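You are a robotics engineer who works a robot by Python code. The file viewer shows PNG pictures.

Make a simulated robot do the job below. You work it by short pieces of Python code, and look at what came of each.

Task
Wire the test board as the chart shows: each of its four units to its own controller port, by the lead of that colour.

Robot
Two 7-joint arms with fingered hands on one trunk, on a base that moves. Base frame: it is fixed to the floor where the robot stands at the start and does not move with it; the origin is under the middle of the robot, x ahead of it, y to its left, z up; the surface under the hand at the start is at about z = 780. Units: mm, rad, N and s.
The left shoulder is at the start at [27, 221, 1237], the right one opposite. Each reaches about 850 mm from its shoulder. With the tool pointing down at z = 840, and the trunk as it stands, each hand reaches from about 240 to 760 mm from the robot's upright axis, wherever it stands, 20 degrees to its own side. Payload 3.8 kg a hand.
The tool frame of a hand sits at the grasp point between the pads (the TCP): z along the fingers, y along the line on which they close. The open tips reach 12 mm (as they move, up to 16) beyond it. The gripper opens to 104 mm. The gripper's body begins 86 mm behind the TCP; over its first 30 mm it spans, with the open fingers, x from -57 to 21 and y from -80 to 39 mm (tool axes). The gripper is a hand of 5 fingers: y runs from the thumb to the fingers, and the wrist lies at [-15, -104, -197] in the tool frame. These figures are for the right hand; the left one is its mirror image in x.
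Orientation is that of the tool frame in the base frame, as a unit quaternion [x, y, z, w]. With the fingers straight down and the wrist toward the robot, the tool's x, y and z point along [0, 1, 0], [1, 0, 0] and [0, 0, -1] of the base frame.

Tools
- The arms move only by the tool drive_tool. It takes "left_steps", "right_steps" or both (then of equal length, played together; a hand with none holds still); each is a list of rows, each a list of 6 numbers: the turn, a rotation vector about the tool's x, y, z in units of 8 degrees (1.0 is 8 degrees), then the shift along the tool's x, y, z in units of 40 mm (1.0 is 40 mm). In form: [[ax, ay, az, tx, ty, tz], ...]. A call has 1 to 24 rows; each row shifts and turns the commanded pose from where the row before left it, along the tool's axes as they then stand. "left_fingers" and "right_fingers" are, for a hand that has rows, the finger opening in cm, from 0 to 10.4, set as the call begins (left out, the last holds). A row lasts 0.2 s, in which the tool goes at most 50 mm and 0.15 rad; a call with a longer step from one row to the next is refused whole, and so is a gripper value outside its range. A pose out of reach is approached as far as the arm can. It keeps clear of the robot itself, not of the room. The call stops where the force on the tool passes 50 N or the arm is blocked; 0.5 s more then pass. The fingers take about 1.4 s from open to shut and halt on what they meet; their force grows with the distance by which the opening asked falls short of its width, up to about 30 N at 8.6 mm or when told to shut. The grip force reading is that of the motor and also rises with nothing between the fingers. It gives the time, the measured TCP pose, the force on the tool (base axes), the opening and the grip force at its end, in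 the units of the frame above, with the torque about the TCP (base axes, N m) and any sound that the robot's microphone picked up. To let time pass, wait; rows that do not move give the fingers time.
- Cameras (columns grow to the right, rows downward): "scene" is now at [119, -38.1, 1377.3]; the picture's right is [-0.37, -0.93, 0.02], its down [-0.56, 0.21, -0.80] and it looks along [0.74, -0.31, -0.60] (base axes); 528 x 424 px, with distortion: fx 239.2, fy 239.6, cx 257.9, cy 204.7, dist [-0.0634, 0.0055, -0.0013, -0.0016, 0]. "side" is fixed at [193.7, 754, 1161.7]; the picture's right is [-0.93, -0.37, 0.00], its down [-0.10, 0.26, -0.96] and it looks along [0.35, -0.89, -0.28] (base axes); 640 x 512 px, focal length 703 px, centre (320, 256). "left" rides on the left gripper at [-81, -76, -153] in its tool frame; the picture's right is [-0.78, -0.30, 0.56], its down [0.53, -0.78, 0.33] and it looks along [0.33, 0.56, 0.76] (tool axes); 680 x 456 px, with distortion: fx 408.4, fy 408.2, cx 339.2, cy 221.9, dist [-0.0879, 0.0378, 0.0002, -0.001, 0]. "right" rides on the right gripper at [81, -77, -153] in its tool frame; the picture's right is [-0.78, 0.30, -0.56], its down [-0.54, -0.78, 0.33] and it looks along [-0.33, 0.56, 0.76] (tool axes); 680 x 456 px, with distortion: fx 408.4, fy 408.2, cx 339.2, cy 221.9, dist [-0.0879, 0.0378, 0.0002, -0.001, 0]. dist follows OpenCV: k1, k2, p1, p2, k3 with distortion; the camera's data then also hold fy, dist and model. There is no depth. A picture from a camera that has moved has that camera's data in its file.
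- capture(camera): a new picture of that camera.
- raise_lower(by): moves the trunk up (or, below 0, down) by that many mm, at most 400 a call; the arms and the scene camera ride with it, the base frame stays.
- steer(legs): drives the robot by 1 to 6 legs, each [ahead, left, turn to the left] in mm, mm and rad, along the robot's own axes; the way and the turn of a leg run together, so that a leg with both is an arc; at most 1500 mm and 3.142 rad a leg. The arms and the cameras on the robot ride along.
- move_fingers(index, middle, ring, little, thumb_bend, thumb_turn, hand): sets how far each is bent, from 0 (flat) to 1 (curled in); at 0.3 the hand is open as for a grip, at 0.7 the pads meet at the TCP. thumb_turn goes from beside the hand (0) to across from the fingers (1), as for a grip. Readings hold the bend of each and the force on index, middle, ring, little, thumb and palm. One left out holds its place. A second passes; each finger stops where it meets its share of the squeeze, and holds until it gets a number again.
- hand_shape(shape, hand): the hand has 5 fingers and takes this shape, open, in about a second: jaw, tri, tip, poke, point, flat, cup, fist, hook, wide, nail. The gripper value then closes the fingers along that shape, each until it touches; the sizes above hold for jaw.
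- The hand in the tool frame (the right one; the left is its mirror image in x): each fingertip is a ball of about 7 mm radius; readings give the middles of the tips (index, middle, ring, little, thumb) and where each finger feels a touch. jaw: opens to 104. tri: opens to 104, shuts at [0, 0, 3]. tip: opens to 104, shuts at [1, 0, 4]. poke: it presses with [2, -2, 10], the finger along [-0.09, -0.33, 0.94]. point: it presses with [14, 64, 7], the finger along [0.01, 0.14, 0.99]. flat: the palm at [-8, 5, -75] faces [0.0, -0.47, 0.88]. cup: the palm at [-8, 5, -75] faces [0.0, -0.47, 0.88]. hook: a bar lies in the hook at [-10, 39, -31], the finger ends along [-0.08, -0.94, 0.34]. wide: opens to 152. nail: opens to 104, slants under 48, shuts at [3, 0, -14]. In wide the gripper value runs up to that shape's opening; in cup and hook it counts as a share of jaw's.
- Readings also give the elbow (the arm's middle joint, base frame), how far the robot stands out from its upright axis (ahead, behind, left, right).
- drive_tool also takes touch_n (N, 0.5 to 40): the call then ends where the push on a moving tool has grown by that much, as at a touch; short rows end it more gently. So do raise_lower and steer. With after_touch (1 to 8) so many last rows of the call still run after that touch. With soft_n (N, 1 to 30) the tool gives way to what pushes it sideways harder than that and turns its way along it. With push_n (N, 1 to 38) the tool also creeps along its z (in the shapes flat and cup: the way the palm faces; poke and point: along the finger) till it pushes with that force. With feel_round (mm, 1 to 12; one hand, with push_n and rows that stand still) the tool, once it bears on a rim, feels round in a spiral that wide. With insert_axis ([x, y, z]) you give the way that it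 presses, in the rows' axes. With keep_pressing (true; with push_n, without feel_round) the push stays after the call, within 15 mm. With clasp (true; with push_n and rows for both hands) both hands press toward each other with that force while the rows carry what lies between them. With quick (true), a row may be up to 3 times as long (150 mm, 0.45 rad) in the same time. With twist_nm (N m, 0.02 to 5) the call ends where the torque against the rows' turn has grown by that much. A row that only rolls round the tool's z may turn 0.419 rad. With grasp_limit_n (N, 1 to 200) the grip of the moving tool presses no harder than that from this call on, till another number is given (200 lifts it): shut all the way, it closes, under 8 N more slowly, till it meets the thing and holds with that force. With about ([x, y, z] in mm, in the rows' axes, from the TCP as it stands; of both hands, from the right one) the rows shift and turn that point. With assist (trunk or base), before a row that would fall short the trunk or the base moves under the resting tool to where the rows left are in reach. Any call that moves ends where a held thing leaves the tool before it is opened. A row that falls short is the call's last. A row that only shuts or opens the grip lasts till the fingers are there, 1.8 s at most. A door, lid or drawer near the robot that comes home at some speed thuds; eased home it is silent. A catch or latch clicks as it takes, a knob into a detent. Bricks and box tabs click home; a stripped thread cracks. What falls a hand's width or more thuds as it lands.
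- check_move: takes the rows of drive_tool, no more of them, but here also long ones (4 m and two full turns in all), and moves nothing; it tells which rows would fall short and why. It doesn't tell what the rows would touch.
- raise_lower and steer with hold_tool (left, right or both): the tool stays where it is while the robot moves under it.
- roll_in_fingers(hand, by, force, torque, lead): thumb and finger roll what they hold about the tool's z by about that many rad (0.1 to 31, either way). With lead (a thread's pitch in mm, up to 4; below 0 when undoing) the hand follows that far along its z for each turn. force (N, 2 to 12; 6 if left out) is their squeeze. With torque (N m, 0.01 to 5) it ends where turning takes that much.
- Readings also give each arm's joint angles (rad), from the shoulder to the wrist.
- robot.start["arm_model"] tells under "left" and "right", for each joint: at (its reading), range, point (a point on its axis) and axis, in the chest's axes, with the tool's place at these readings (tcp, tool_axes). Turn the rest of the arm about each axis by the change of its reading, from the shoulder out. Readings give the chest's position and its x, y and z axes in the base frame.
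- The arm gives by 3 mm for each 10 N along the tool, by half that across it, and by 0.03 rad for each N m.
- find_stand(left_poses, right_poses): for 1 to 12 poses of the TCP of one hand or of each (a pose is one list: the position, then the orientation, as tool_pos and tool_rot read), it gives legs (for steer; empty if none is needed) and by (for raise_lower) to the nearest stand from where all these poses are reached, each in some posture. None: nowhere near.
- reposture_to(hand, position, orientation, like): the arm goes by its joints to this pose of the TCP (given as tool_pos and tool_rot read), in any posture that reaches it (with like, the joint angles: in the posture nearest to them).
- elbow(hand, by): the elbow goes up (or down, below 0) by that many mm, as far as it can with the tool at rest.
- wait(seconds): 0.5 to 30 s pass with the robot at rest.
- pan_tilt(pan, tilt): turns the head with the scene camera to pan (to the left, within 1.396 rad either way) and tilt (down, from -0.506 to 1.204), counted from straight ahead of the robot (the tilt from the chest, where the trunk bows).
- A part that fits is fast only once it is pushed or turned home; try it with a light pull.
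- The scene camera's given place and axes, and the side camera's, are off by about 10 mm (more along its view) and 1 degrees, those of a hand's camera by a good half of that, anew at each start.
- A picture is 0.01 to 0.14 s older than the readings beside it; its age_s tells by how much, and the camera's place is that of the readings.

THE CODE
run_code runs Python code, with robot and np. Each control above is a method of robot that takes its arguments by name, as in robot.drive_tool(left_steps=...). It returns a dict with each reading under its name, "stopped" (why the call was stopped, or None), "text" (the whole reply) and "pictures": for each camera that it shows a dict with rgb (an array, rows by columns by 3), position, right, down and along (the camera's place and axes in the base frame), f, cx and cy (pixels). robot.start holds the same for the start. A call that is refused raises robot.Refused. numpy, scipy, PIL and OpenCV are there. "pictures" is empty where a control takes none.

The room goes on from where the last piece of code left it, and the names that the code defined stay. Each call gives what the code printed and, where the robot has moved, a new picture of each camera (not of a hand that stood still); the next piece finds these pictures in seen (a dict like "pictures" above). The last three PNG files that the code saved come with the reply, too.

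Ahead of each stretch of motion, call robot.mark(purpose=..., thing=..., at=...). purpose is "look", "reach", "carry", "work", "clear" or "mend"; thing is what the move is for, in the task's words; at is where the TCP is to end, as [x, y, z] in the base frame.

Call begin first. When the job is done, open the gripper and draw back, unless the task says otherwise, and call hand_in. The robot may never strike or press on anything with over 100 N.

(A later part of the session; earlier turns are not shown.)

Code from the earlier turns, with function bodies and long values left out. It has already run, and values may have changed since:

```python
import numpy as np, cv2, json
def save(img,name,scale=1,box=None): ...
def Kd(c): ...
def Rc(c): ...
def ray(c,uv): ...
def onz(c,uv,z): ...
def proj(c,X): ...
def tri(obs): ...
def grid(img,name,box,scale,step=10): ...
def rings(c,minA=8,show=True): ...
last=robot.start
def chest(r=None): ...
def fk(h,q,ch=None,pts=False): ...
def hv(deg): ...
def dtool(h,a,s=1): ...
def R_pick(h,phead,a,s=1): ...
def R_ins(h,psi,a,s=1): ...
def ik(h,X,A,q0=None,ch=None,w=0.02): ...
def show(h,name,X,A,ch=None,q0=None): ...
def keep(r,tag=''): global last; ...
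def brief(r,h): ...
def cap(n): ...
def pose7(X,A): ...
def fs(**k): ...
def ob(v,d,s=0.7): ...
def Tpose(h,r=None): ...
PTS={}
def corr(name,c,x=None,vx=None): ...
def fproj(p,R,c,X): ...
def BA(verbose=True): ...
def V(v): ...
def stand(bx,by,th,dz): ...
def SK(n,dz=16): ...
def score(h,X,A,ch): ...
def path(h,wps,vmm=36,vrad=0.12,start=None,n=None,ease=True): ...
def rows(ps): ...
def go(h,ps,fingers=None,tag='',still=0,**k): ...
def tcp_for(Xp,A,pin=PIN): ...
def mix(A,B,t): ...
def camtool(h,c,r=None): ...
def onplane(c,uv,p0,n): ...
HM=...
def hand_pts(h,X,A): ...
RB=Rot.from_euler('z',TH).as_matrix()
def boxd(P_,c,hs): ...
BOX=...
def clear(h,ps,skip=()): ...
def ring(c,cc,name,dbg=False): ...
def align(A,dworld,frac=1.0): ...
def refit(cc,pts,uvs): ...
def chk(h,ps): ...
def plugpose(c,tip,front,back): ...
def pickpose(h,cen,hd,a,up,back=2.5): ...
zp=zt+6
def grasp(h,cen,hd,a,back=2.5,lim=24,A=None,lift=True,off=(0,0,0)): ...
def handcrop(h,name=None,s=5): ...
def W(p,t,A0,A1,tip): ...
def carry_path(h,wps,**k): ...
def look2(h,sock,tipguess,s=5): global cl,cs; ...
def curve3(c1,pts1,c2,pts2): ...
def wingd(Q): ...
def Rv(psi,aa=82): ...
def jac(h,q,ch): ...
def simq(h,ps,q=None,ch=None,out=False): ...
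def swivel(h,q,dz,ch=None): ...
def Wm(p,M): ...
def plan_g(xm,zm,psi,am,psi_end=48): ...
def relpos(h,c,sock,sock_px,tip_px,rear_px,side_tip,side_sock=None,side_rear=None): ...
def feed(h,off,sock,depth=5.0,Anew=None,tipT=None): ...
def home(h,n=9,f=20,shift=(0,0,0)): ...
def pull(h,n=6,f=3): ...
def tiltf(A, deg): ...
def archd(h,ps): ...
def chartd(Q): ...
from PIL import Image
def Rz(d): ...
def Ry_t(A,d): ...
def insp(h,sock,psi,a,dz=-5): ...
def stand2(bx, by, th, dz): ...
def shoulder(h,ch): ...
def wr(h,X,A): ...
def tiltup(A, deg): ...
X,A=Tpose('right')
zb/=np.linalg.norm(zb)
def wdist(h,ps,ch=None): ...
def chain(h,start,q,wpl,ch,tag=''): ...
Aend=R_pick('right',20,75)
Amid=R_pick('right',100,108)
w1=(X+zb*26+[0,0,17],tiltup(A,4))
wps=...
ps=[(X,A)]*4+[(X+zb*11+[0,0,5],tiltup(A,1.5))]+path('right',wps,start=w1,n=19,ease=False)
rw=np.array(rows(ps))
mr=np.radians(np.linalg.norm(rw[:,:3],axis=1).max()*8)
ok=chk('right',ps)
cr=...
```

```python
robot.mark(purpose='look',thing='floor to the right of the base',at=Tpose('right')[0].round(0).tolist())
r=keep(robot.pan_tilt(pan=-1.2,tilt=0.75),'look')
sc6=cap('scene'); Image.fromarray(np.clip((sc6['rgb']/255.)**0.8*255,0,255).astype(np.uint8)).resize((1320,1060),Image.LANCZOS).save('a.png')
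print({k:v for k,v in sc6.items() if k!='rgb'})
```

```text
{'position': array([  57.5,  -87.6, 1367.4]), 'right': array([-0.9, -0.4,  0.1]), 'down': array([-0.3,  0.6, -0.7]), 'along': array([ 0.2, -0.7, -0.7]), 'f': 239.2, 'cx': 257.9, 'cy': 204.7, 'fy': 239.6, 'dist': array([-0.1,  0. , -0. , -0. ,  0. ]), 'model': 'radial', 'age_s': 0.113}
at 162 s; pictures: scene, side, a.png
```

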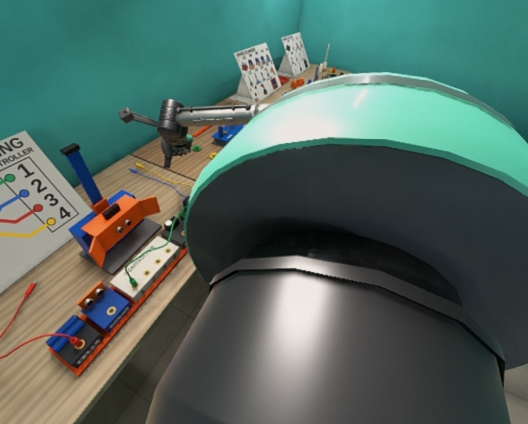

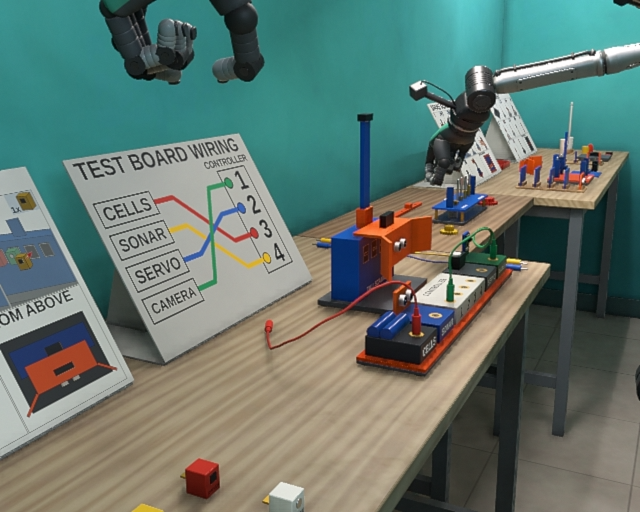

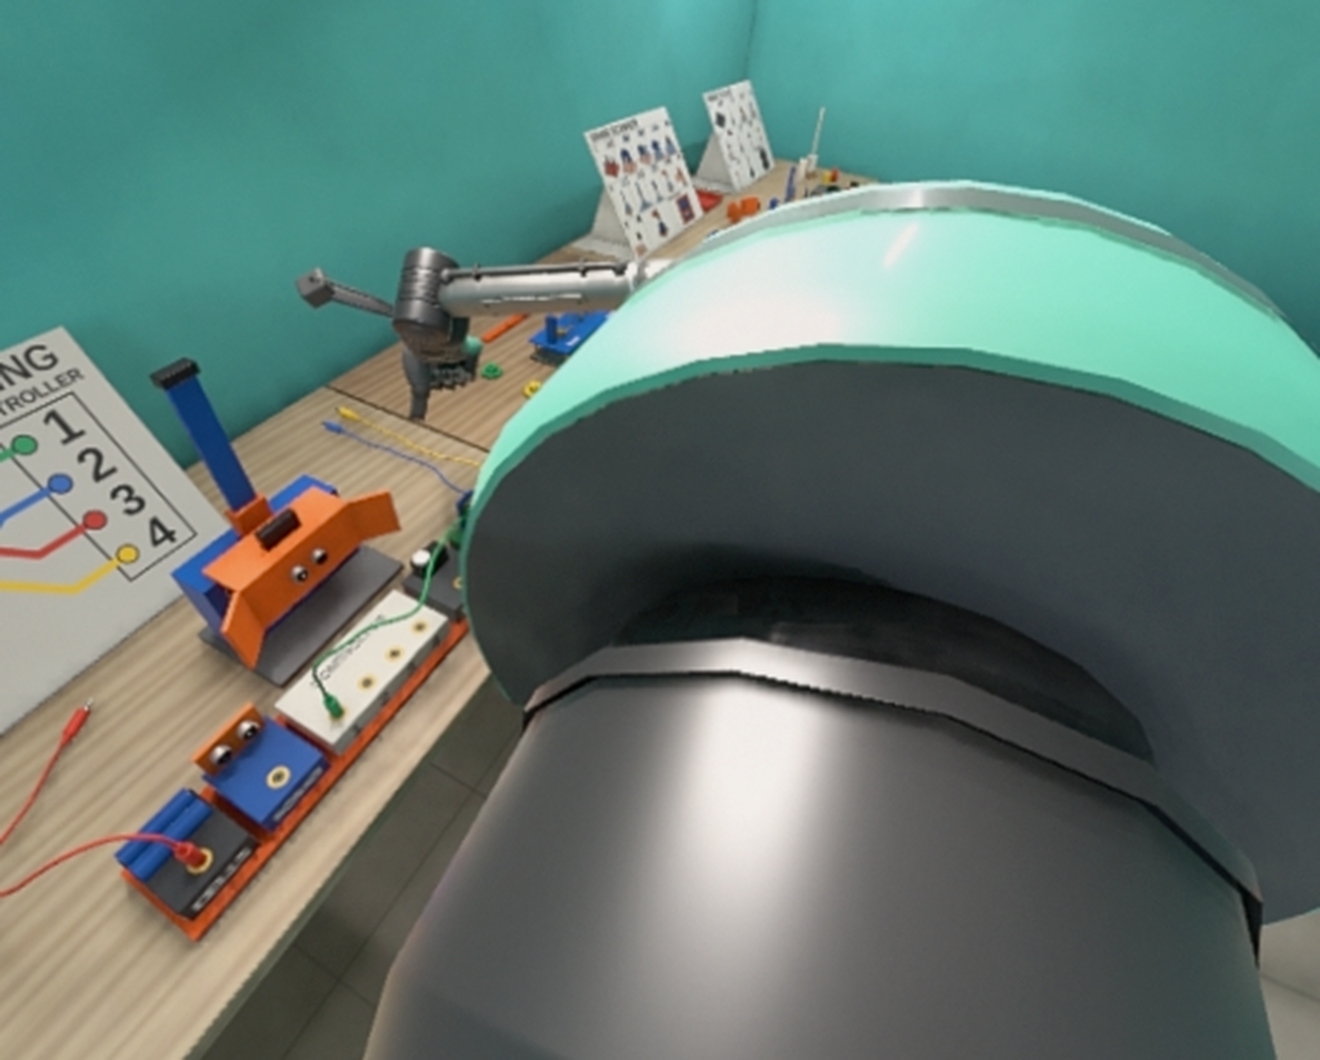

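```python
robot.mark(purpose='reach',thing='blue lead',at=[425,-53,1145])
r=keep(robot.pan_tilt(pan=-0.15,tilt=0.75),'head')
r=keep(robot.steer(legs=[[-43,-352,0]]),'steer'); print(r['text'])
sc7=cap('scene'); Image.fromarray(sc7['rgb']).resize((1320,1060),Image.LANCZOS).save('a.png')
```

```text
time_s: 166.5
left_tool_pos: [426.8, -54.6, 1145.6]
left_tool_rot: [0.659, 0.721, -0.147, 0.156]
left_ft_force: [-0.5, 0.4, -0.1]
left_torque: [0.01, 0.0, 0.04]
left_gripper_width: 25.9
left_finger_force: 0.0
left_shape: nail
left_bend: [0.71, 0.93, 0.95, 0.96, 0.5, 1.0]
left_finger forces: [0.0, 0.1, 0.0, 0.1, 0.1, 0.1]
left_fingertips: [[-2.1, 20.2, -13.9], [8.2, -4.3, -48.8], [25.7, -6.6, -56.0], [36.1, -8.2, -61.3], [-2.4, -20.7, -15.2]]
left_joint angles: [0.461, 1.203, 0.016, 2.025, 1.384, -1.356, 0.719]
left_elbow: [50.0, 138.8, 1154.2]
right_tool_pos: [453.8, -923.5, 936.5]
right_tool_rot: [0.972, 0.207, 0.113, -0.015]
right_ft_force: [0.0, 0.8, -0.3]
right_torque: [0.02, 0.01, 0.01]
right_gripper_width: 26.9
right_finger_force: 0.0
right_shape: nail
right_bend: [0.71, 0.93, 0.95, 0.96, 0.5, 1.0]
right_finger forces: [0.1, 0.0, 0.1, 0.0, 0.0, 0.0]
right_fingertips: [[3.8, 20.6, -13.6], [-8.1, -2.9, -46.8], [-24.9, -7.5, -56.4], [-37.4, -8.6, -61.9], [1.7, -20.7, -15.1]]
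right_joint angles: [0.578, 1.415, -0.738, 1.592, 0.759, -1.049, 1.604]
right_elbow: [33.1, -860.0, 1193.9]
trunk travel left (down, up): [-313.0, 144.0]
robot x, y, heading: [-39.0, -353.6, 0.0]
stands out: [532.0, 340.0, 568.0, 631.0]
chest position: [-56.9, -354.1, 1241.5]
chest axes: [[0.9984, 0.0, -0.0558], [0.0001, 1.0, 0.001], [0.0558, -0.001, 0.9984]]
head pan, tilt: [-0.15, 0.75]
stops so far: 3
at 167 s; pictures: scene, right, left, side, a.png
```

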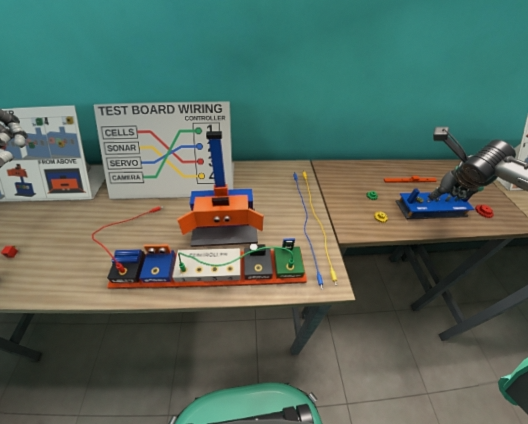

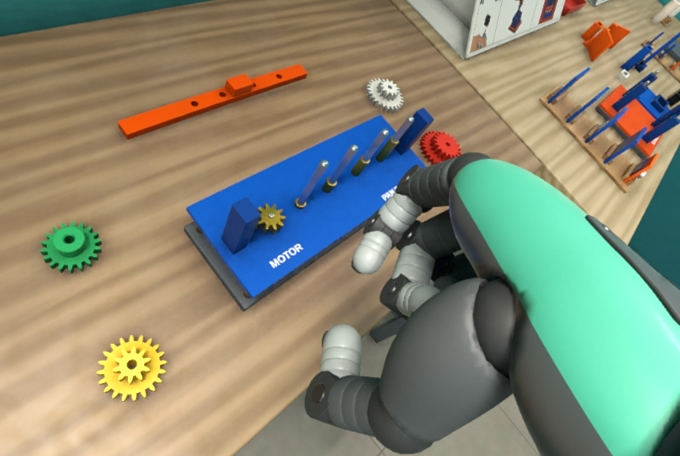

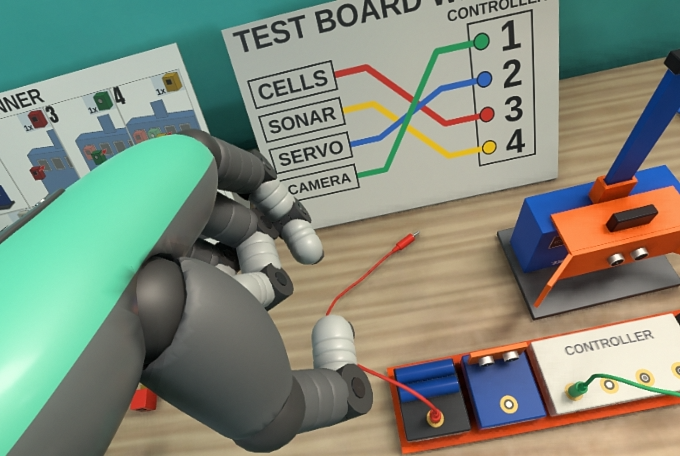

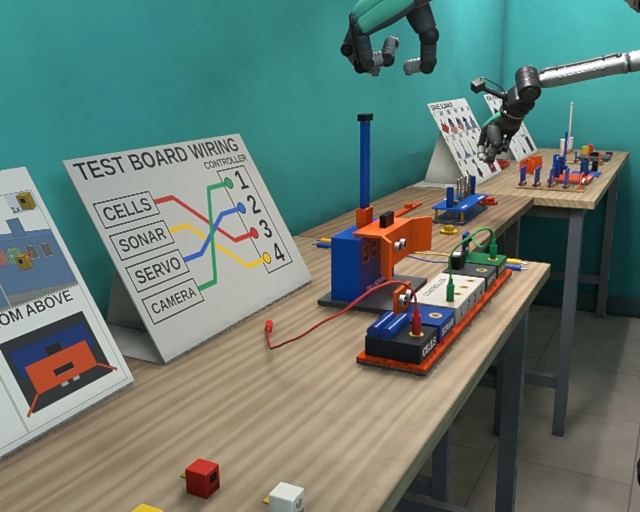

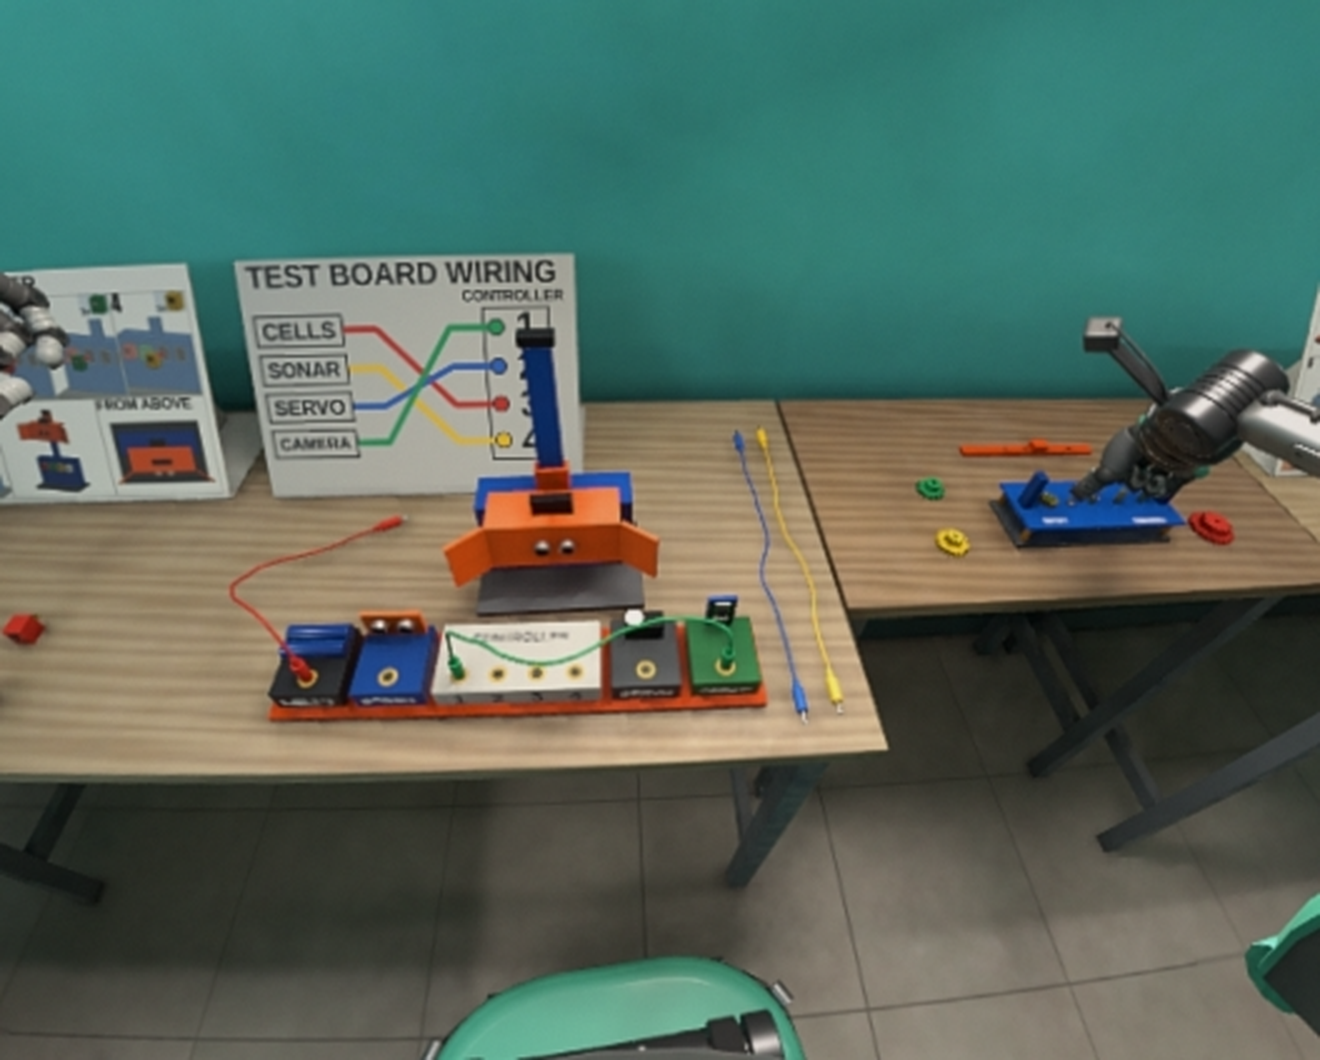

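```python
lf8=cap('left'); 
def overlay(c,name,box,scale,keys,fn,step=20):
    cc_=corr(name,c) if name!='side' else V('sd0')
    a=grid(c['rgb'],None,box,scale,step)
    for k in keys:
        u=proj(cc_,PTS[k])[0]; x=int((u[0]-box[0]+0.5)*scale); y=int((u[1]-box[1]+0.5)*scale)
        cv2.drawMarker(a,(x,y),(255,0,255),cv2.MARKER_CROSS,12,1)
    Image.fromarray(a).save(fn)
overlay(lf8,'left',(380,210,680,456),4,['cells','sonar','p1','p2','p3','ctlBL','ctlFL','bBL'],'a.png')
overlay(sc7,'scene',(160,220,360,310),7,['cells','sonar','p1','p2','p3','p4','servo','camera','bFR','camFR','blueNtip','yelNtip','tabC'],'b.png')
```

```text
at 167 s; pictures: a.png, b.png
```

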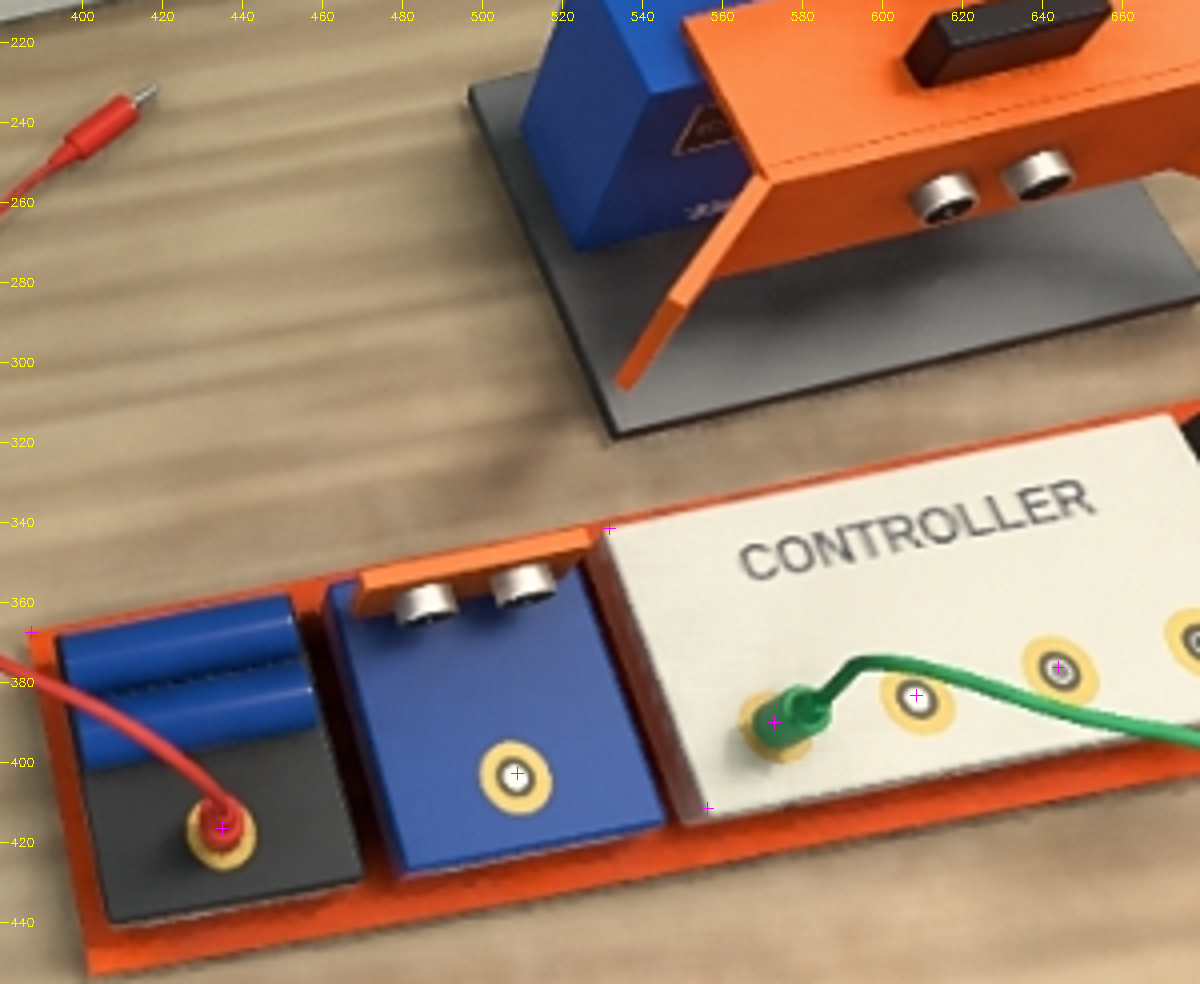

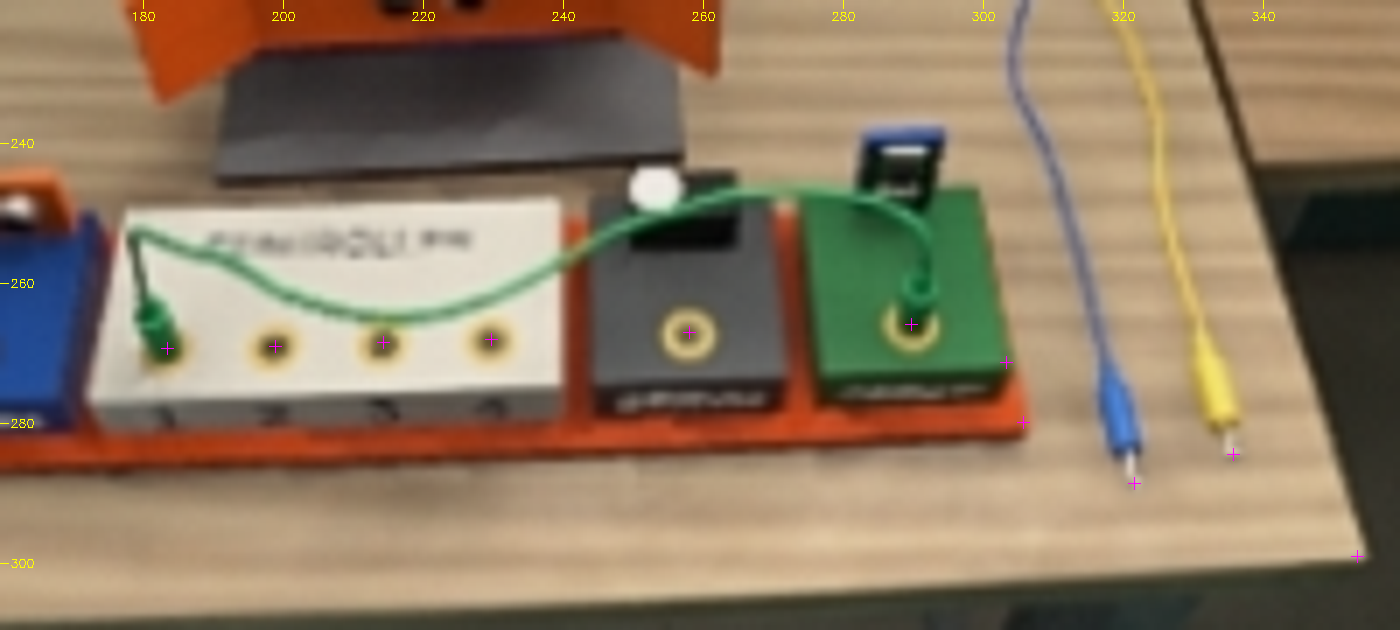

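```python
S7=corr('scene',sc7)
bN,hbN=plugpose(S7,(321.7,288.7),(320.7,283.7),(318.3,273.5))
yN,hyN=plugpose(S7,(335.7,284.7),(334.3,280.3),(332,270.5))
def segd(Q,a,b):
    u=b-a; t=np.clip((Q-a)@u/(u@u),0,1); return np.linalg.norm(Q-a-np.outer(t,u),axis=1)
def plugd(Q,cen,hd):
    u=hv(hd); return np.minimum(np.minimum(segd(Q,cen-u*10,cen+u*10)-6,segd(Q,cen-u*22,cen)-3.5),segd(Q,cen,cen+u*27)-2)
def dense(h,X,A):
    Q,r=hand_pts(h,X,A); ex=[];er=[]
    for i,j in ((0,1),(1,2),(2,3),(4,5),(5,6),(6,7),(7,15),(8,9),(10,11),(12,13),(15,16),(16,17)):
        for t in (0.33,0.66): ex.append(Q[i]*(1-t)+Q[j]*t); er.append(r[i]*(1-t)+r[j]*t)
    return np.vstack([Q,ex]),np.r_[r,er]
def pt(q): return np.array(q,float)
CB=lambda x,y,z,hx,hy,hz:(np.array([x,y,z],float),np.array([hx,hy,hz],float))
camc=PTS['camFR']+RB@np.array([37,33,0]); 
OBS={'cambox':CB(camc[0],camc[1],805,37,33,14.5),'plate':(PTS['bFR']*[1,1,0]+RB@np.array([48,247,0])+[0,0,786],np.array([48,247,6.])),'grCam':BOX['grCam'],'pcb':BOX['pcb']}
for skew in (0,10,15,20,25,30):
  for a_ in (70,80,88):
    X,A=pickpose('left',bN,hbN+skew,a_,0)
    Q,r=dense('left',X,A)
    print(skew,a_,{k:round(float((boxd(Q,*v)-r).min()),1) for k,v in OBS.items()},'yellow %.1f'%(plugd(Q,yN,hyN)-r).min(),'arch',archd('left',[(X,A)]))
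```

```text
tip [ 308.6 -582.7  786.5] front [ 321.8 -584.3  786.5] back [ 350.1 -586.8  786.5] centre [ 335.9 -585.5  786.5] heading 174.4
tip [ 313.5 -621.7  786.5] front [ 325.6 -622.3  786.5] back [ 353.2 -625.9  786.5] centre [ 339.9 -624.3  786.5] heading 174.1
0 70 {'cambox': -9.1, 'plate': -8.3, 'grCam': 13.5, 'pcb': -4.8} yellow -5.2 arch [17]
0 80 {'cambox': -8.7, 'plate': -8.3, 'grCam': 14.0, 'pcb': 8.9} yellow -5.3 arch [11]
0 88 {'cambox': -7.2, 'plate': -8.3, 'grCam': 16.4, 'pcb': 22.2} yellow -5.4 arch [11]
10 70 {'cambox': -10.3, 'plate': -8.1, 'grCam': 9.7, 'pcb': -5.1} yellow -4.6 arch [5]
10 80 {'cambox': -4.9, 'plate': -8.0, 'grCam': 13.6, 'pcb': 11.6} yellow -4.8 arch [5]
10 88 {'cambox': -0.3, 'plate': -8.0, 'grCam': 19.0, 'pcb': 25.7} yellow -5.0 arch [12]
15 70 {'cambox': -7.0, 'plate': -6.1, 'grCam': 7.6, 'pcb': -5.3} yellow -4.0 arch [0]
15 80 {'cambox': -1.1, 'plate': -6.0, 'grCam': 12.7, 'pcb': 13.2} yellow -4.3 arch [4]
15 88 {'cambox': 3.5, 'plate': -5.9, 'grCam': 18.3, 'pcb': 28.0} yellow -4.6 arch [14]
20 70 {'cambox': -3.1, 'plate': -3.1, 'grCam': 3.7, 'pcb': -3.8} yellow -3.2 arch [-4]
20 80 {'cambox': 2.7, 'plate': -3.0, 'grCam': 11.4, 'pcb': 15.4} yellow -3.6 arch [5]
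20 88 {'cambox': 7.3, 'plate': -2.9, 'grCam': 17.9, 'pcb': 30.6} yellow -3.9 arch [17]
25 70 {'cambox': 0.5, 'plate': -0.7, 'grCam': 0.6, 'pcb': -0.9} yellow -2.2 arch [-5]
25 80 {'cambox': 6.6, 'plate': 0.1, 'grCam': 10.3, 'pcb': 18.2} yellow -2.6 arch [7]
25 88 {'cambox': 11.2, 'plate': 0.2, 'grCam': 18.1, 'pcb': 33.2} yellow -3.0 arch [20]
30 70 {'cambox': 2.8, 'plate': 1.8, 'grCam': -1.5, 'pcb': 2.9} yellow -0.9 arch [-5]
30 80 {'cambox': 9.8, 'plate': 3.3, 'grCam': 9.4, 'pcb': 21.1} yellow -1.4 arch [10]
30 88 {'cambox': 12.8, 'plate': 3.4, 'grCam': 18.7, 'pcb': 34.5} yellow -1.9 arch [24]
at 167 s; pictures: none, as the robot has not moved
```

```python
XL,AL=Tpose('left')
vR=hv(hbN+90)
Xp,Ap=pickpose('left',bN-2*vR,hbN+35,82,27)
wps=[(np.array([395,-300,1040.]),mix(AL,Ap,0.5)),(Xp+[3,22,95],mix(AL,Ap,0.93)),(Xp,Ap)]
ps=path('left',wps,vmm=42,vrad=0.13); chk('left',ps); tr=simq('left',ps,out=True); clear('left',ps); print(archd('left',ps)); print([t[1].round(0).tolist() for t in tr[::3]])
Xg,Ag=pickpose('left',bN+6*vR,hbN+10,82,0)
chk('left',ps+[(Xg,Ag)])
AS=R_ins('left',-72,80)
for top in ((345,-590,1075),(330,-560,1060),(320,-540,1040)):
    w=[(Xg+[0,0,40],Ag),(np.array(top,float),mix(Ag,AS,0.75)),insp('left','servo',-72,80,110),insp('left','servo',-72,80,-14)]
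    p2,q2=chain('left',(Xg,Ag),tr[-1][0],w,chest(),'servo'); print(archd('left',p2)); clear('left',p2[3:]); chk('left',ps[:1]+ps[4::4]+p2[::2])
```

```text
18 rows: every row is in reach
end q [0.78, -0.05, -1.29, 1.23, 0.73, -0.88, 0.15] elbow [ 182. -176. 1029.] max err 0 max j2 1.18 min margin 0.34
{'table': (24, 18, 5), 'board': (16, 18, 12), 'plate': (18, 18, 5)}
[322, 304, 271, 240, 209, 179, 151, 127, 107, 98, 103, 109, 92, 79, 66, 53, 40, 38, 30]
[[56.0, 137.0, 1150.0], [99.0, 107.0, 1115.0], [144.0, 53.0, 1080.0], [179.0, -17.0, 1055.0], [198.0, -98.0, 1044.0], [192.0, -159.0, 1036.0]]
19 rows: every row is in reach
servo 20 rows; end q [1.12, 0.08, -2.24, 1.58, -0.53, -1.48, 0.7] elbow [ 230. -133. 1081.] err 0 j2 max 0.20 margin 0.21 dq 0.73 wd (378, 592) min elbow z 1056
[9, 29, 48, 59, 72, 97, 126, 154, 177, 195, 204, 201, 177, 155, 133, 106, 74, 36, 3, 15, 21]
{'board': (2, 17, 5), 'servo': (20, 17, 0), 'grCam': (8, 16, 2)}
15 rows: every row is in reach
servo 19 rows; end q [1.11, 0.09, -2.22, 1.58, -0.55, -1.47, 0.69] elbow [ 228. -131. 1078.] err 0 j2 max 0.21 margin 0.22 dq 0.73 wd (374, 592) min elbow z 1056
[9, 29, 48, 58, 70, 93, 120, 145, 167, 182, 189, 182, 161, 136, 108, 76, 37, 3, 15, 21]
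{'board': (2, 16, 5), 'servo': (20, 16, 0), 'grCam': (8, 15, 2)}
14 rows: every row is in reach
servo 19 rows; end q [1.09, 0.1, -2.21, 1.58, -0.56, -1.46, 0.67] elbow [ 226. -128. 1075.] err 0 j2 max 0.22 margin 0.21 dq 0.73 wd (372, 592) min elbow z 1056
[9, 28, 48, 58, 66, 84, 106, 128, 148, 162, 171, 172, 152, 129, 103, 71, 34, 3, 15, 21]
{'board': (2, 16, 5), 'servo': (20, 16, 0), 'grCam': (8, 15, 2)}
14 rows: every row is in reach
at 167 s; pictures: scene, side
```

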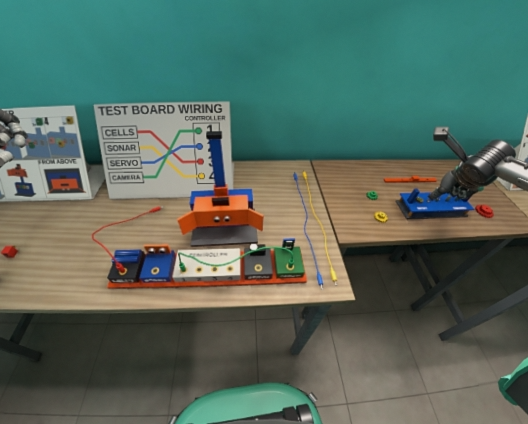

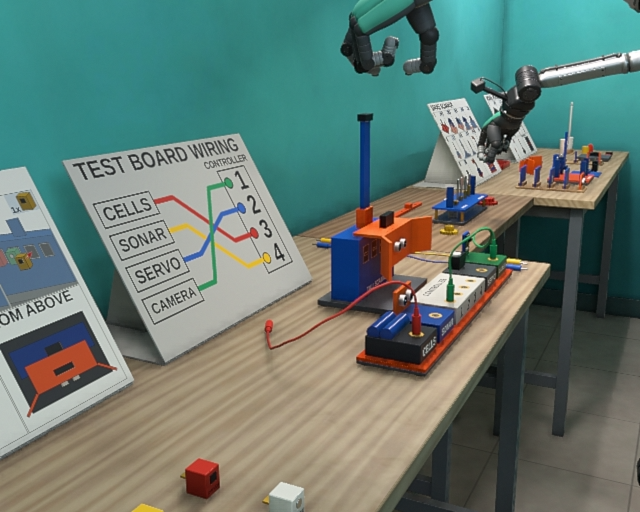

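```python
robot.mark(purpose='reach',thing='blue lead',at=Xp.round(0).tolist())
r=go('left',ps,2.3,'pre blue')
print(r['left_joint angles'],r['left_elbow'],r['left_fingertips'])
cl=cap('left'); grid(np.clip((cl['rgb']/255.)**0.8*255,0,255),'a.png',(230,190,450,400),5)
```

```text
pre blue t 170.6 stopped: None | pos [ 340.7 -583.2  799.5] err [ 1.9  0.  -0.7] rot err deg 0.37 F [-0.1, 0.0, 0.2] w 23.5 grip 0.0
["left joints allow a turn about the tool's z of: [0.873, -0.873]", 'stops so far: 3']
[0.845, -0.042, -1.368, 1.227, 0.782, -0.841, 0.202] [194.1, -171.6, 1036.4] [[-3.1, 18.1, -14.3], [9.0, -3.8, -46.5], [24.7, -6.7, -55.3], [36.1, -8.2, -61.3], [-1.9, -19.9, -14.6]]
at 171 s; pictures: scene, left, side, a.png
```

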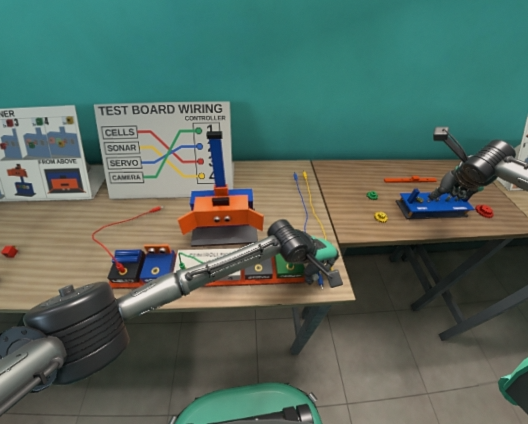

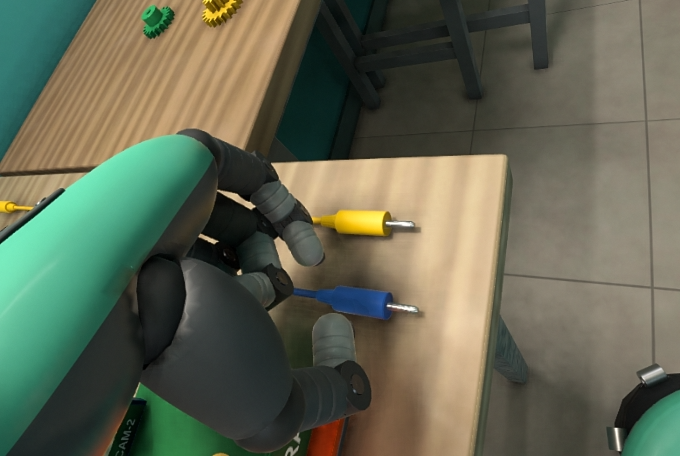

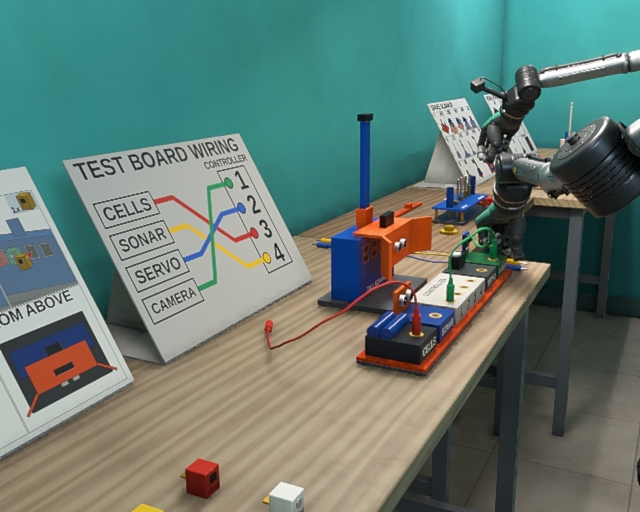

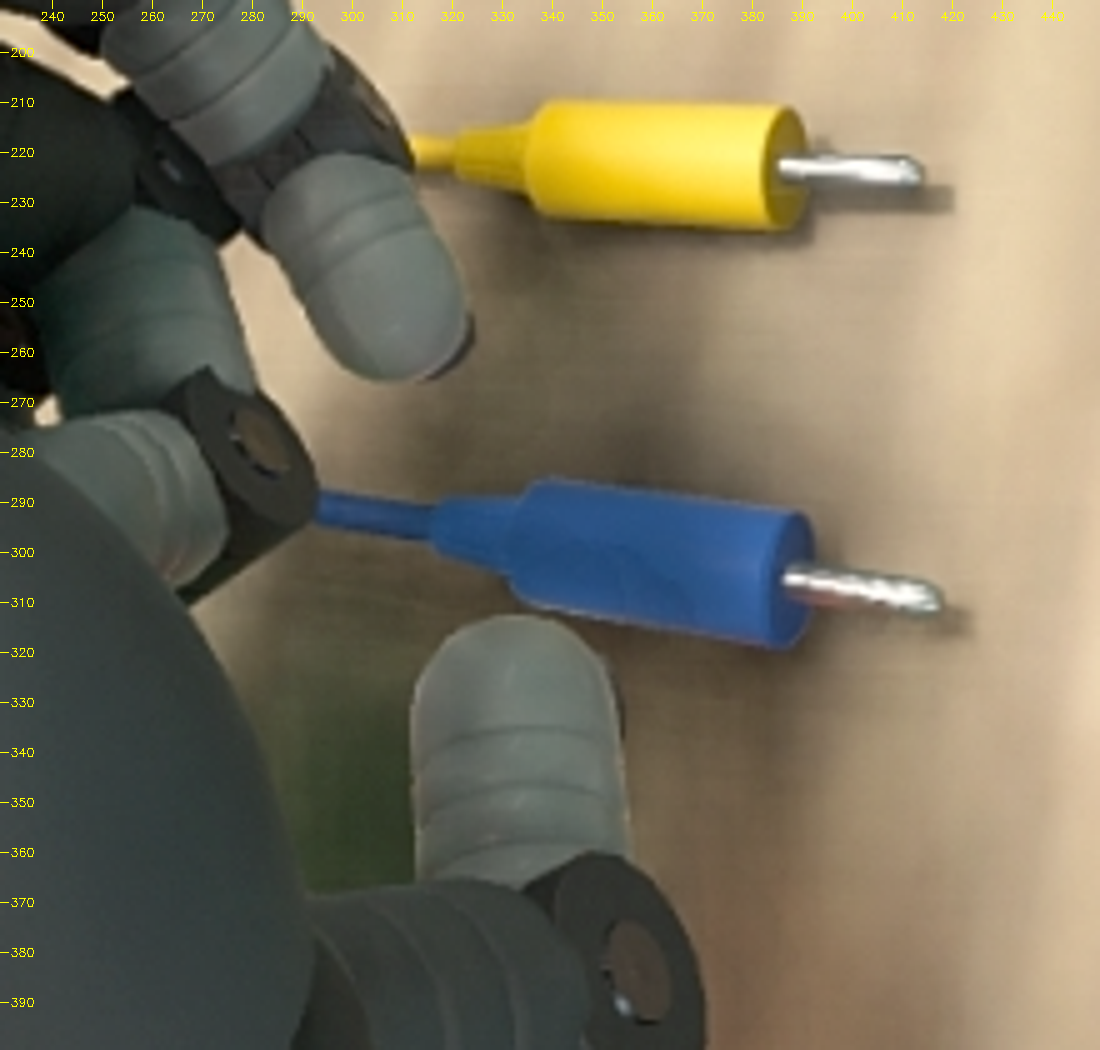

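```python
c=corr('left',cl)
bN,hbN=plugpose(c,(418,310),(386.5,305.3),(336,298))
yN,hyN=plugpose(c,(414.5,224),(385.5,223),(339,221))
X,A=Tpose('left')
print('idx proj',proj(c,X+A@np.array(last['left_fingertips'][0])),'thumb',proj(c,X+A@np.array(last['left_fingertips'][4])),'joint',proj(c,X+A@np.array([-3,-37,-15.])),'corner',proj(c,PTS['bFR']))
grid(np.clip((cl['rgb']/255.)**0.8*255,0,255),'a.png',(260,300,400,456),6)
vR=hv(hbN+90)
for skew,dl in ((30,-1),(33,-1.5),(35,-2),(35,-1)):
    Xg,Ag=pickpose('left',bN+dl*vR,hbN+skew,82,1.5); Q,r=dense('left',Xg,Ag)
    print(skew,dl,{k:round(float((boxd(Q,*v)-r).min()),1) for k,v in OBS.items()},'yellow %.1f'%(plugd(Q,yN,hyN)-r).min(),'blue',(plugd(Q,bN,hbN)-r)[[0,4,8]].round(1))
```

```text
tip [ 307.2 -582.2  786.5] front [ 321.5 -583.5  786.5] back [ 346.9 -585.6  786.5] centre [ 334.3 -584.5  786.5] heading 175.2
tip [ 312.3 -621.7  786.5] front [ 326.8 -622.8  786.5] back [ 352.3 -625.   786.5] centre [ 339.6 -624.   786.5] heading 175.3
idx proj [[308.3 249.6]] thumb [[331.3 332.9]] joint [[346.8 375.6]] corner [[340.4 386.1]]
30 -1 {'cambox': 9.0, 'plate': 4.8, 'grCam': 12.1, 'pcb': 25.4} yellow 0.6 blue [1.1 2.  6.5]
33 -1.5 {'cambox': 6.5, 'plate': 6.5, 'grCam': 12.0, 'pcb': 26.1} yellow 1.9 blue [0.1 2.1 6.8]
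35 -2 {'cambox': 4.7, 'plate': 7.2, 'grCam': 12.0, 'pcb': 26.7} yellow 2.9 blue [-0.7  2.4  7.2]
35 -1 {'cambox': 5.7, 'plate': 7.8, 'grCam': 12.5, 'pcb': 27.1} yellow 2.1 blue [0.2 1.4 6.8]
at 171 s; pictures: a.png
```

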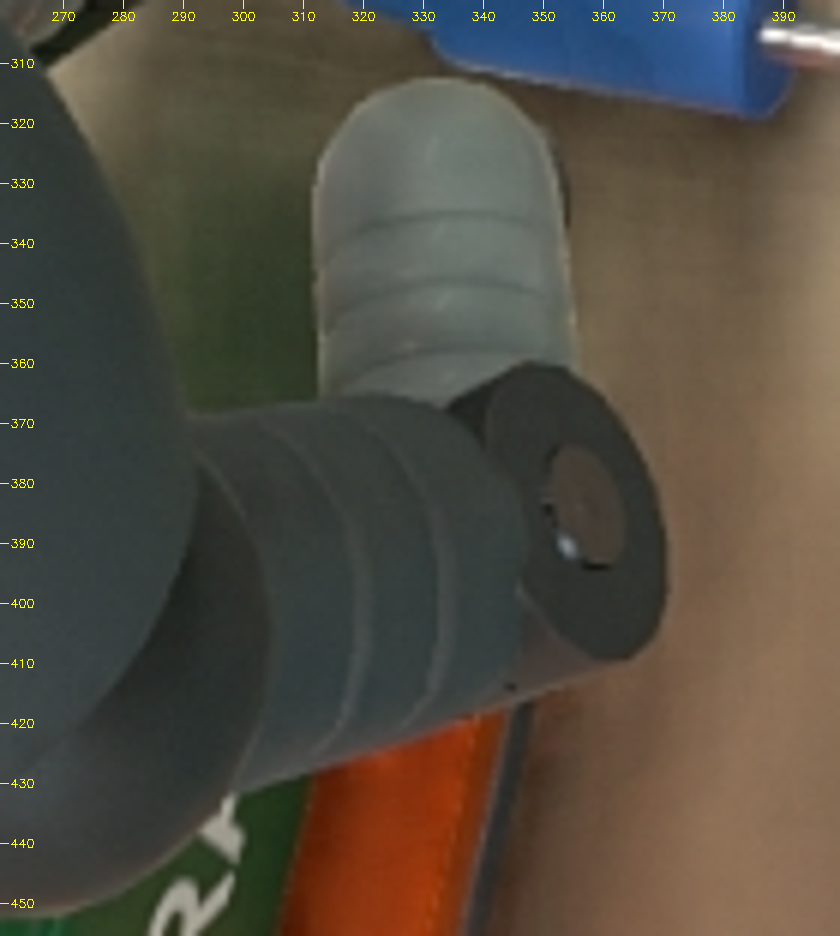

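```python
ct=camtool('left',cl)
for xx in (-9,-11,-13): print(xx,'thumb joint face',onplane(ct,(357.5,384),[xx,0,0],[1,0,0]),'outer end',onplane(ct,(363,409.5),[xx,0,0],[1,0,0]),'inner',onplane(ct,(350,360),[xx,0,0],[1,0,0]),' idx joint',onplane(ct,(304,211),[xx+1,0,0],[1,0,0]))
print('plate front edge',onz(c,(343,419),792),onz(c,(335,455),792))
```

```text
-9 thumb joint face [ -9.  -42.6 -20.2] outer end [ -9. -51. -22.] inner [ -9.  -34.2 -20. ]  idx joint [ -8.   35.3 -16.2]
-11 thumb joint face [-11.  -43.5 -23.8] outer end [-11.  -51.6 -25.5] inner [-11.  -35.3 -23.6]  idx joint [-10.   32.2 -19.9]
-13 thumb joint face [-13.  -44.4 -27.3] outer end [-13.  -52.3 -29. ] inner [-13.  -36.5 -27.1]  idx joint [-12.   29.1 -23.5]
plate front edge [ 331.9 -535.4  792. ] [ 333.1 -521.9  792. ]
at 171 s; pictures: none, as the robot has not moved
```

```python
HM[5]=((-2,-42,-21),9.5)
r=grasp('left',bN-1.0*vR,hbN+33,82,back=2.0,lim=22)
cl=cap('left'); grid(np.clip((cl['rgb']/255.)**0.8*255,0,255),'a.png',(230,190,450,420),5)
```

```text
down t 171.6 stopped: None | pos [ 335.4 -583.   775. ] err [-1.2  0.5 -0.2] rot err deg 0.62 F [-0.4, -0.2, 1.2] w 23.5 grip 0.2
["left joints allow a turn about the tool's z of: [0.698, -1.047]", 'stops so far: 3']
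press F [-0.4, 1.1, 3.5] [0.0, 0.1, 0.1, 0.0, 3.5, 0.1] tips [array([ 343.5, -598.6,  788.1]), array([ 327. , -565.3,  788.4])] [None, None, None, None, [2.2, -21.9, -7.1]]
shut None w 6.9 [14.1, 0.0, 0.0, 0.0, 14.2, 0.0] [0.1, 0.6, 2.9] [-4.2, 8.8, -14.6] [-3.3, -12.5, -16.4] [[-2.7, 5.5, -14.6], None, None, None, [-3.7, -6.8, -15.4]]
at 174 s; pictures: scene, left, side, a.png
```

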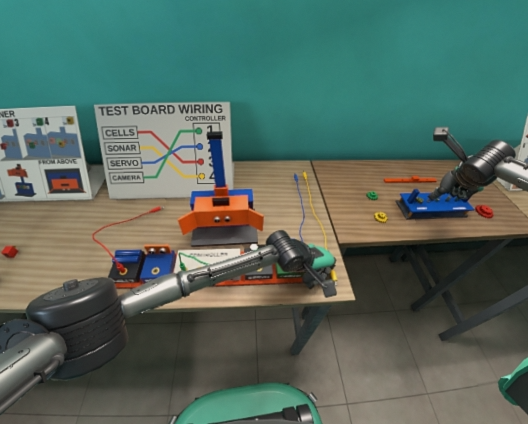

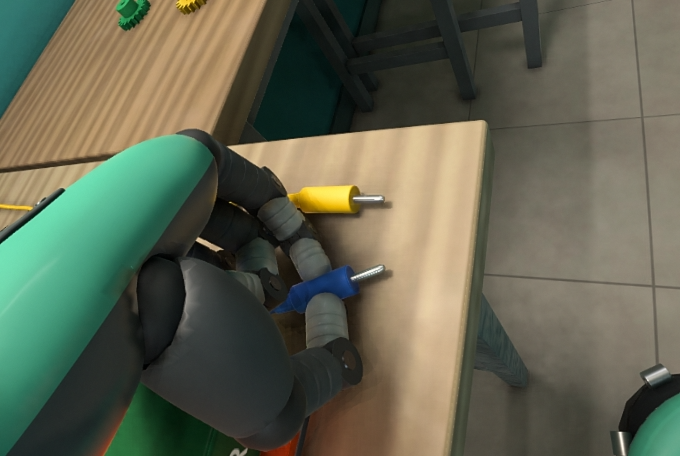

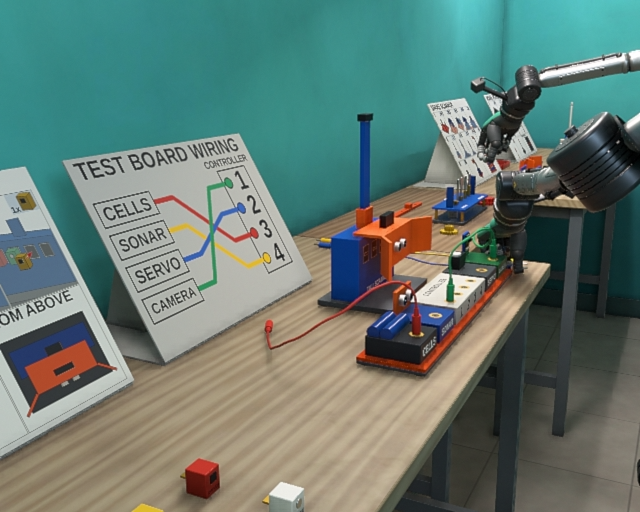

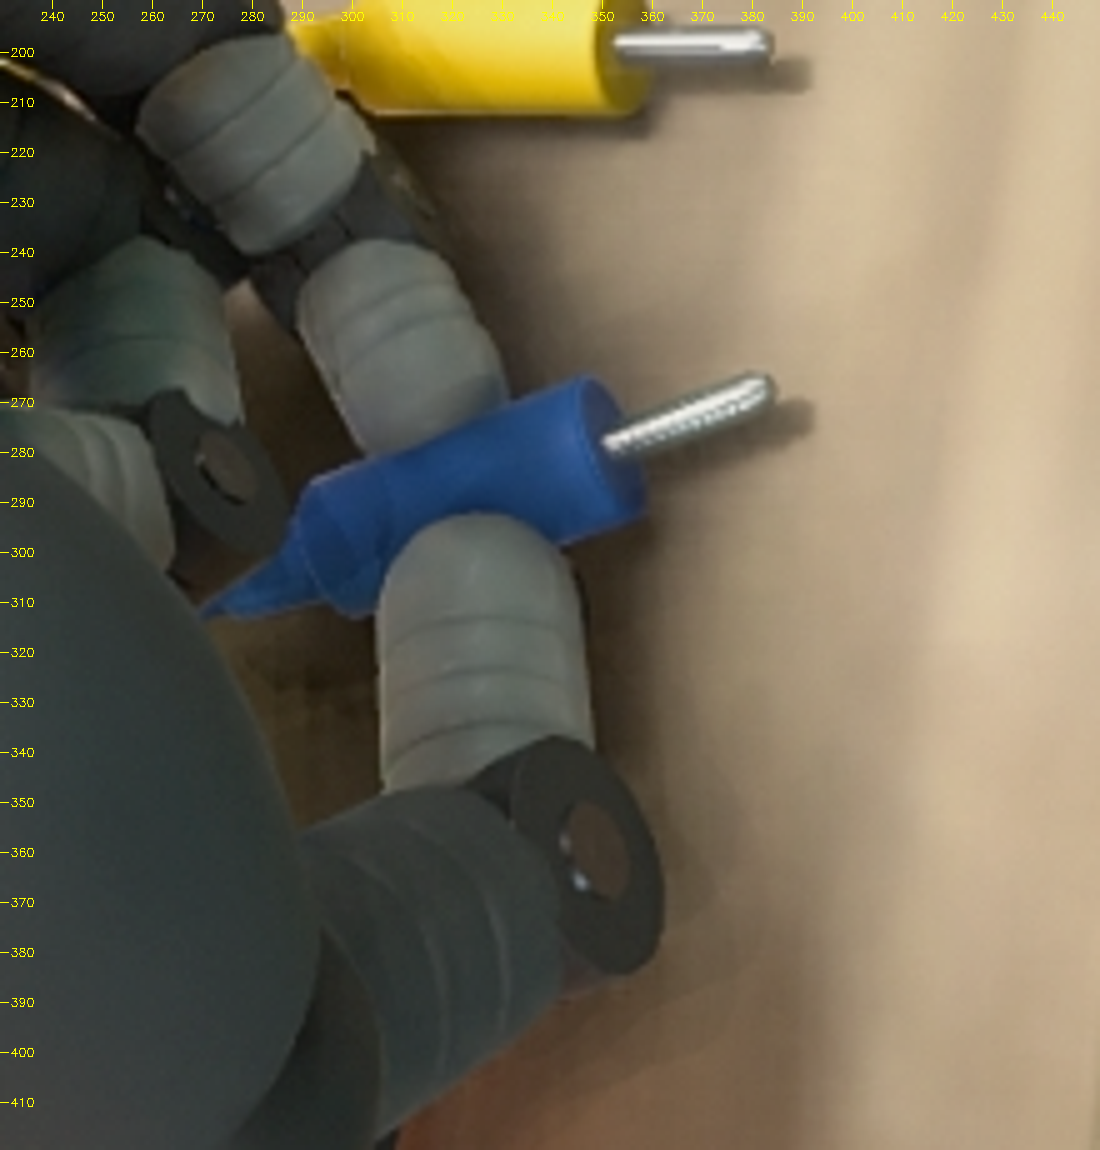

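```python
def inhand(h,c,tip,front,back,y=-2.0):
    ct=camtool(h,c); P_=[onplane(ct,p,[0,y,0],[0,1,0]) for p in (tip,front,back)]
    d=P_[0]-P_[2]; print('in tool',[p.round(1).tolist() for p in P_],'len %.1f'%np.linalg.norm(d),'a %.1f'%np.degrees(np.arctan2(abs(d[0]),d[2]))); return P_
c=corr('left',cl); X,A=Tpose('left')
cen,hd=plugpose(c,(384.5,267),(351,279),(296,299)); print('hand heading',np.degrees(np.arctan2(-A[1,0],-A[0,0]))%360)
print([ (A.T@(onz(c,p,zp+0.5)-X)).round(1).tolist() for p in ((384.5,267),(351,279),(296,299))])
inhand('left',cl,(384.5,267),(351,279),(296,299))
c=corr('right',cr) 
```

```text
tip [ 309.2 -592.2  786.5] front [ 322.6 -587.4  786.5] back [ 346.5 -578.9  786.5] centre [ 334.7 -583.1  786.5] heading -160.4
hand heading 208.2830644777797
[[-29.9, -4.9, -10.5], [-16.0, -2.7, -12.4], [8.8, 1.1, -15.9]]
in tool [[-27.8, -2.0, -4.7], [-15.4, -2.0, -11.1], [5.1, -2.0, -21.3]] len 36.8 a 63.3
at 174 s; pictures: none, as the robot has not moved
```

```python
X,A=Tpose('left'); AS=R_ins('left',-70,80)
ps=carry_path('left',[(X+[-10,-3,70],mix(A,AS,0.05)),(np.array([305,-590,1010.]),mix(A,AS,0.55))],vmm=30,vrad=0.12)
ok=chk('left',ps); simq('left',ps,out=True); print(archd('left',ps))
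if ok:
    robot.mark(purpose='carry',thing='blue lead',at=[305,-590,1010])
    r=go('left',ps,None,'lift blue'); print(r['left_finger forces'])
    cl=cap('left'); grid(np.clip((cl['rgb']/255.)**0.8*255,0,255),'a.png',(250,220,420,370),6)
    s8=cap('scene'); grid(s8['rgb'],'b.png',(220,150,400,310),6,20)
```

```text
12 rows: every row is in reach
end q [1.28, -0.2, -1.61, 1.74, 0.31, -1.55, 0.51] elbow [ 246. -220. 1146.] max err 0 max j2 -0.00 min margin 0.20
[17, 22, 25, 35, 53, 60, 78, 96, 112, 129, 147, 164, 172]
lift blue t 177.1 stopped: None | pos [ 305.1 -591.6 1008.2] err [ 0.1 -1.6 -1.8] rot err deg 0.35 F [0.1, -0.7, 0.0] w 6.4 grip 22.2
["left joints allow a turn about the tool's z of: [1.396, -0.698]", 'stops so far: 3']
[17.2, 0.0, 0.1, 0.0, 17.0, 0.0]
at 177 s; pictures: scene, left, side, a.png, b.png
```

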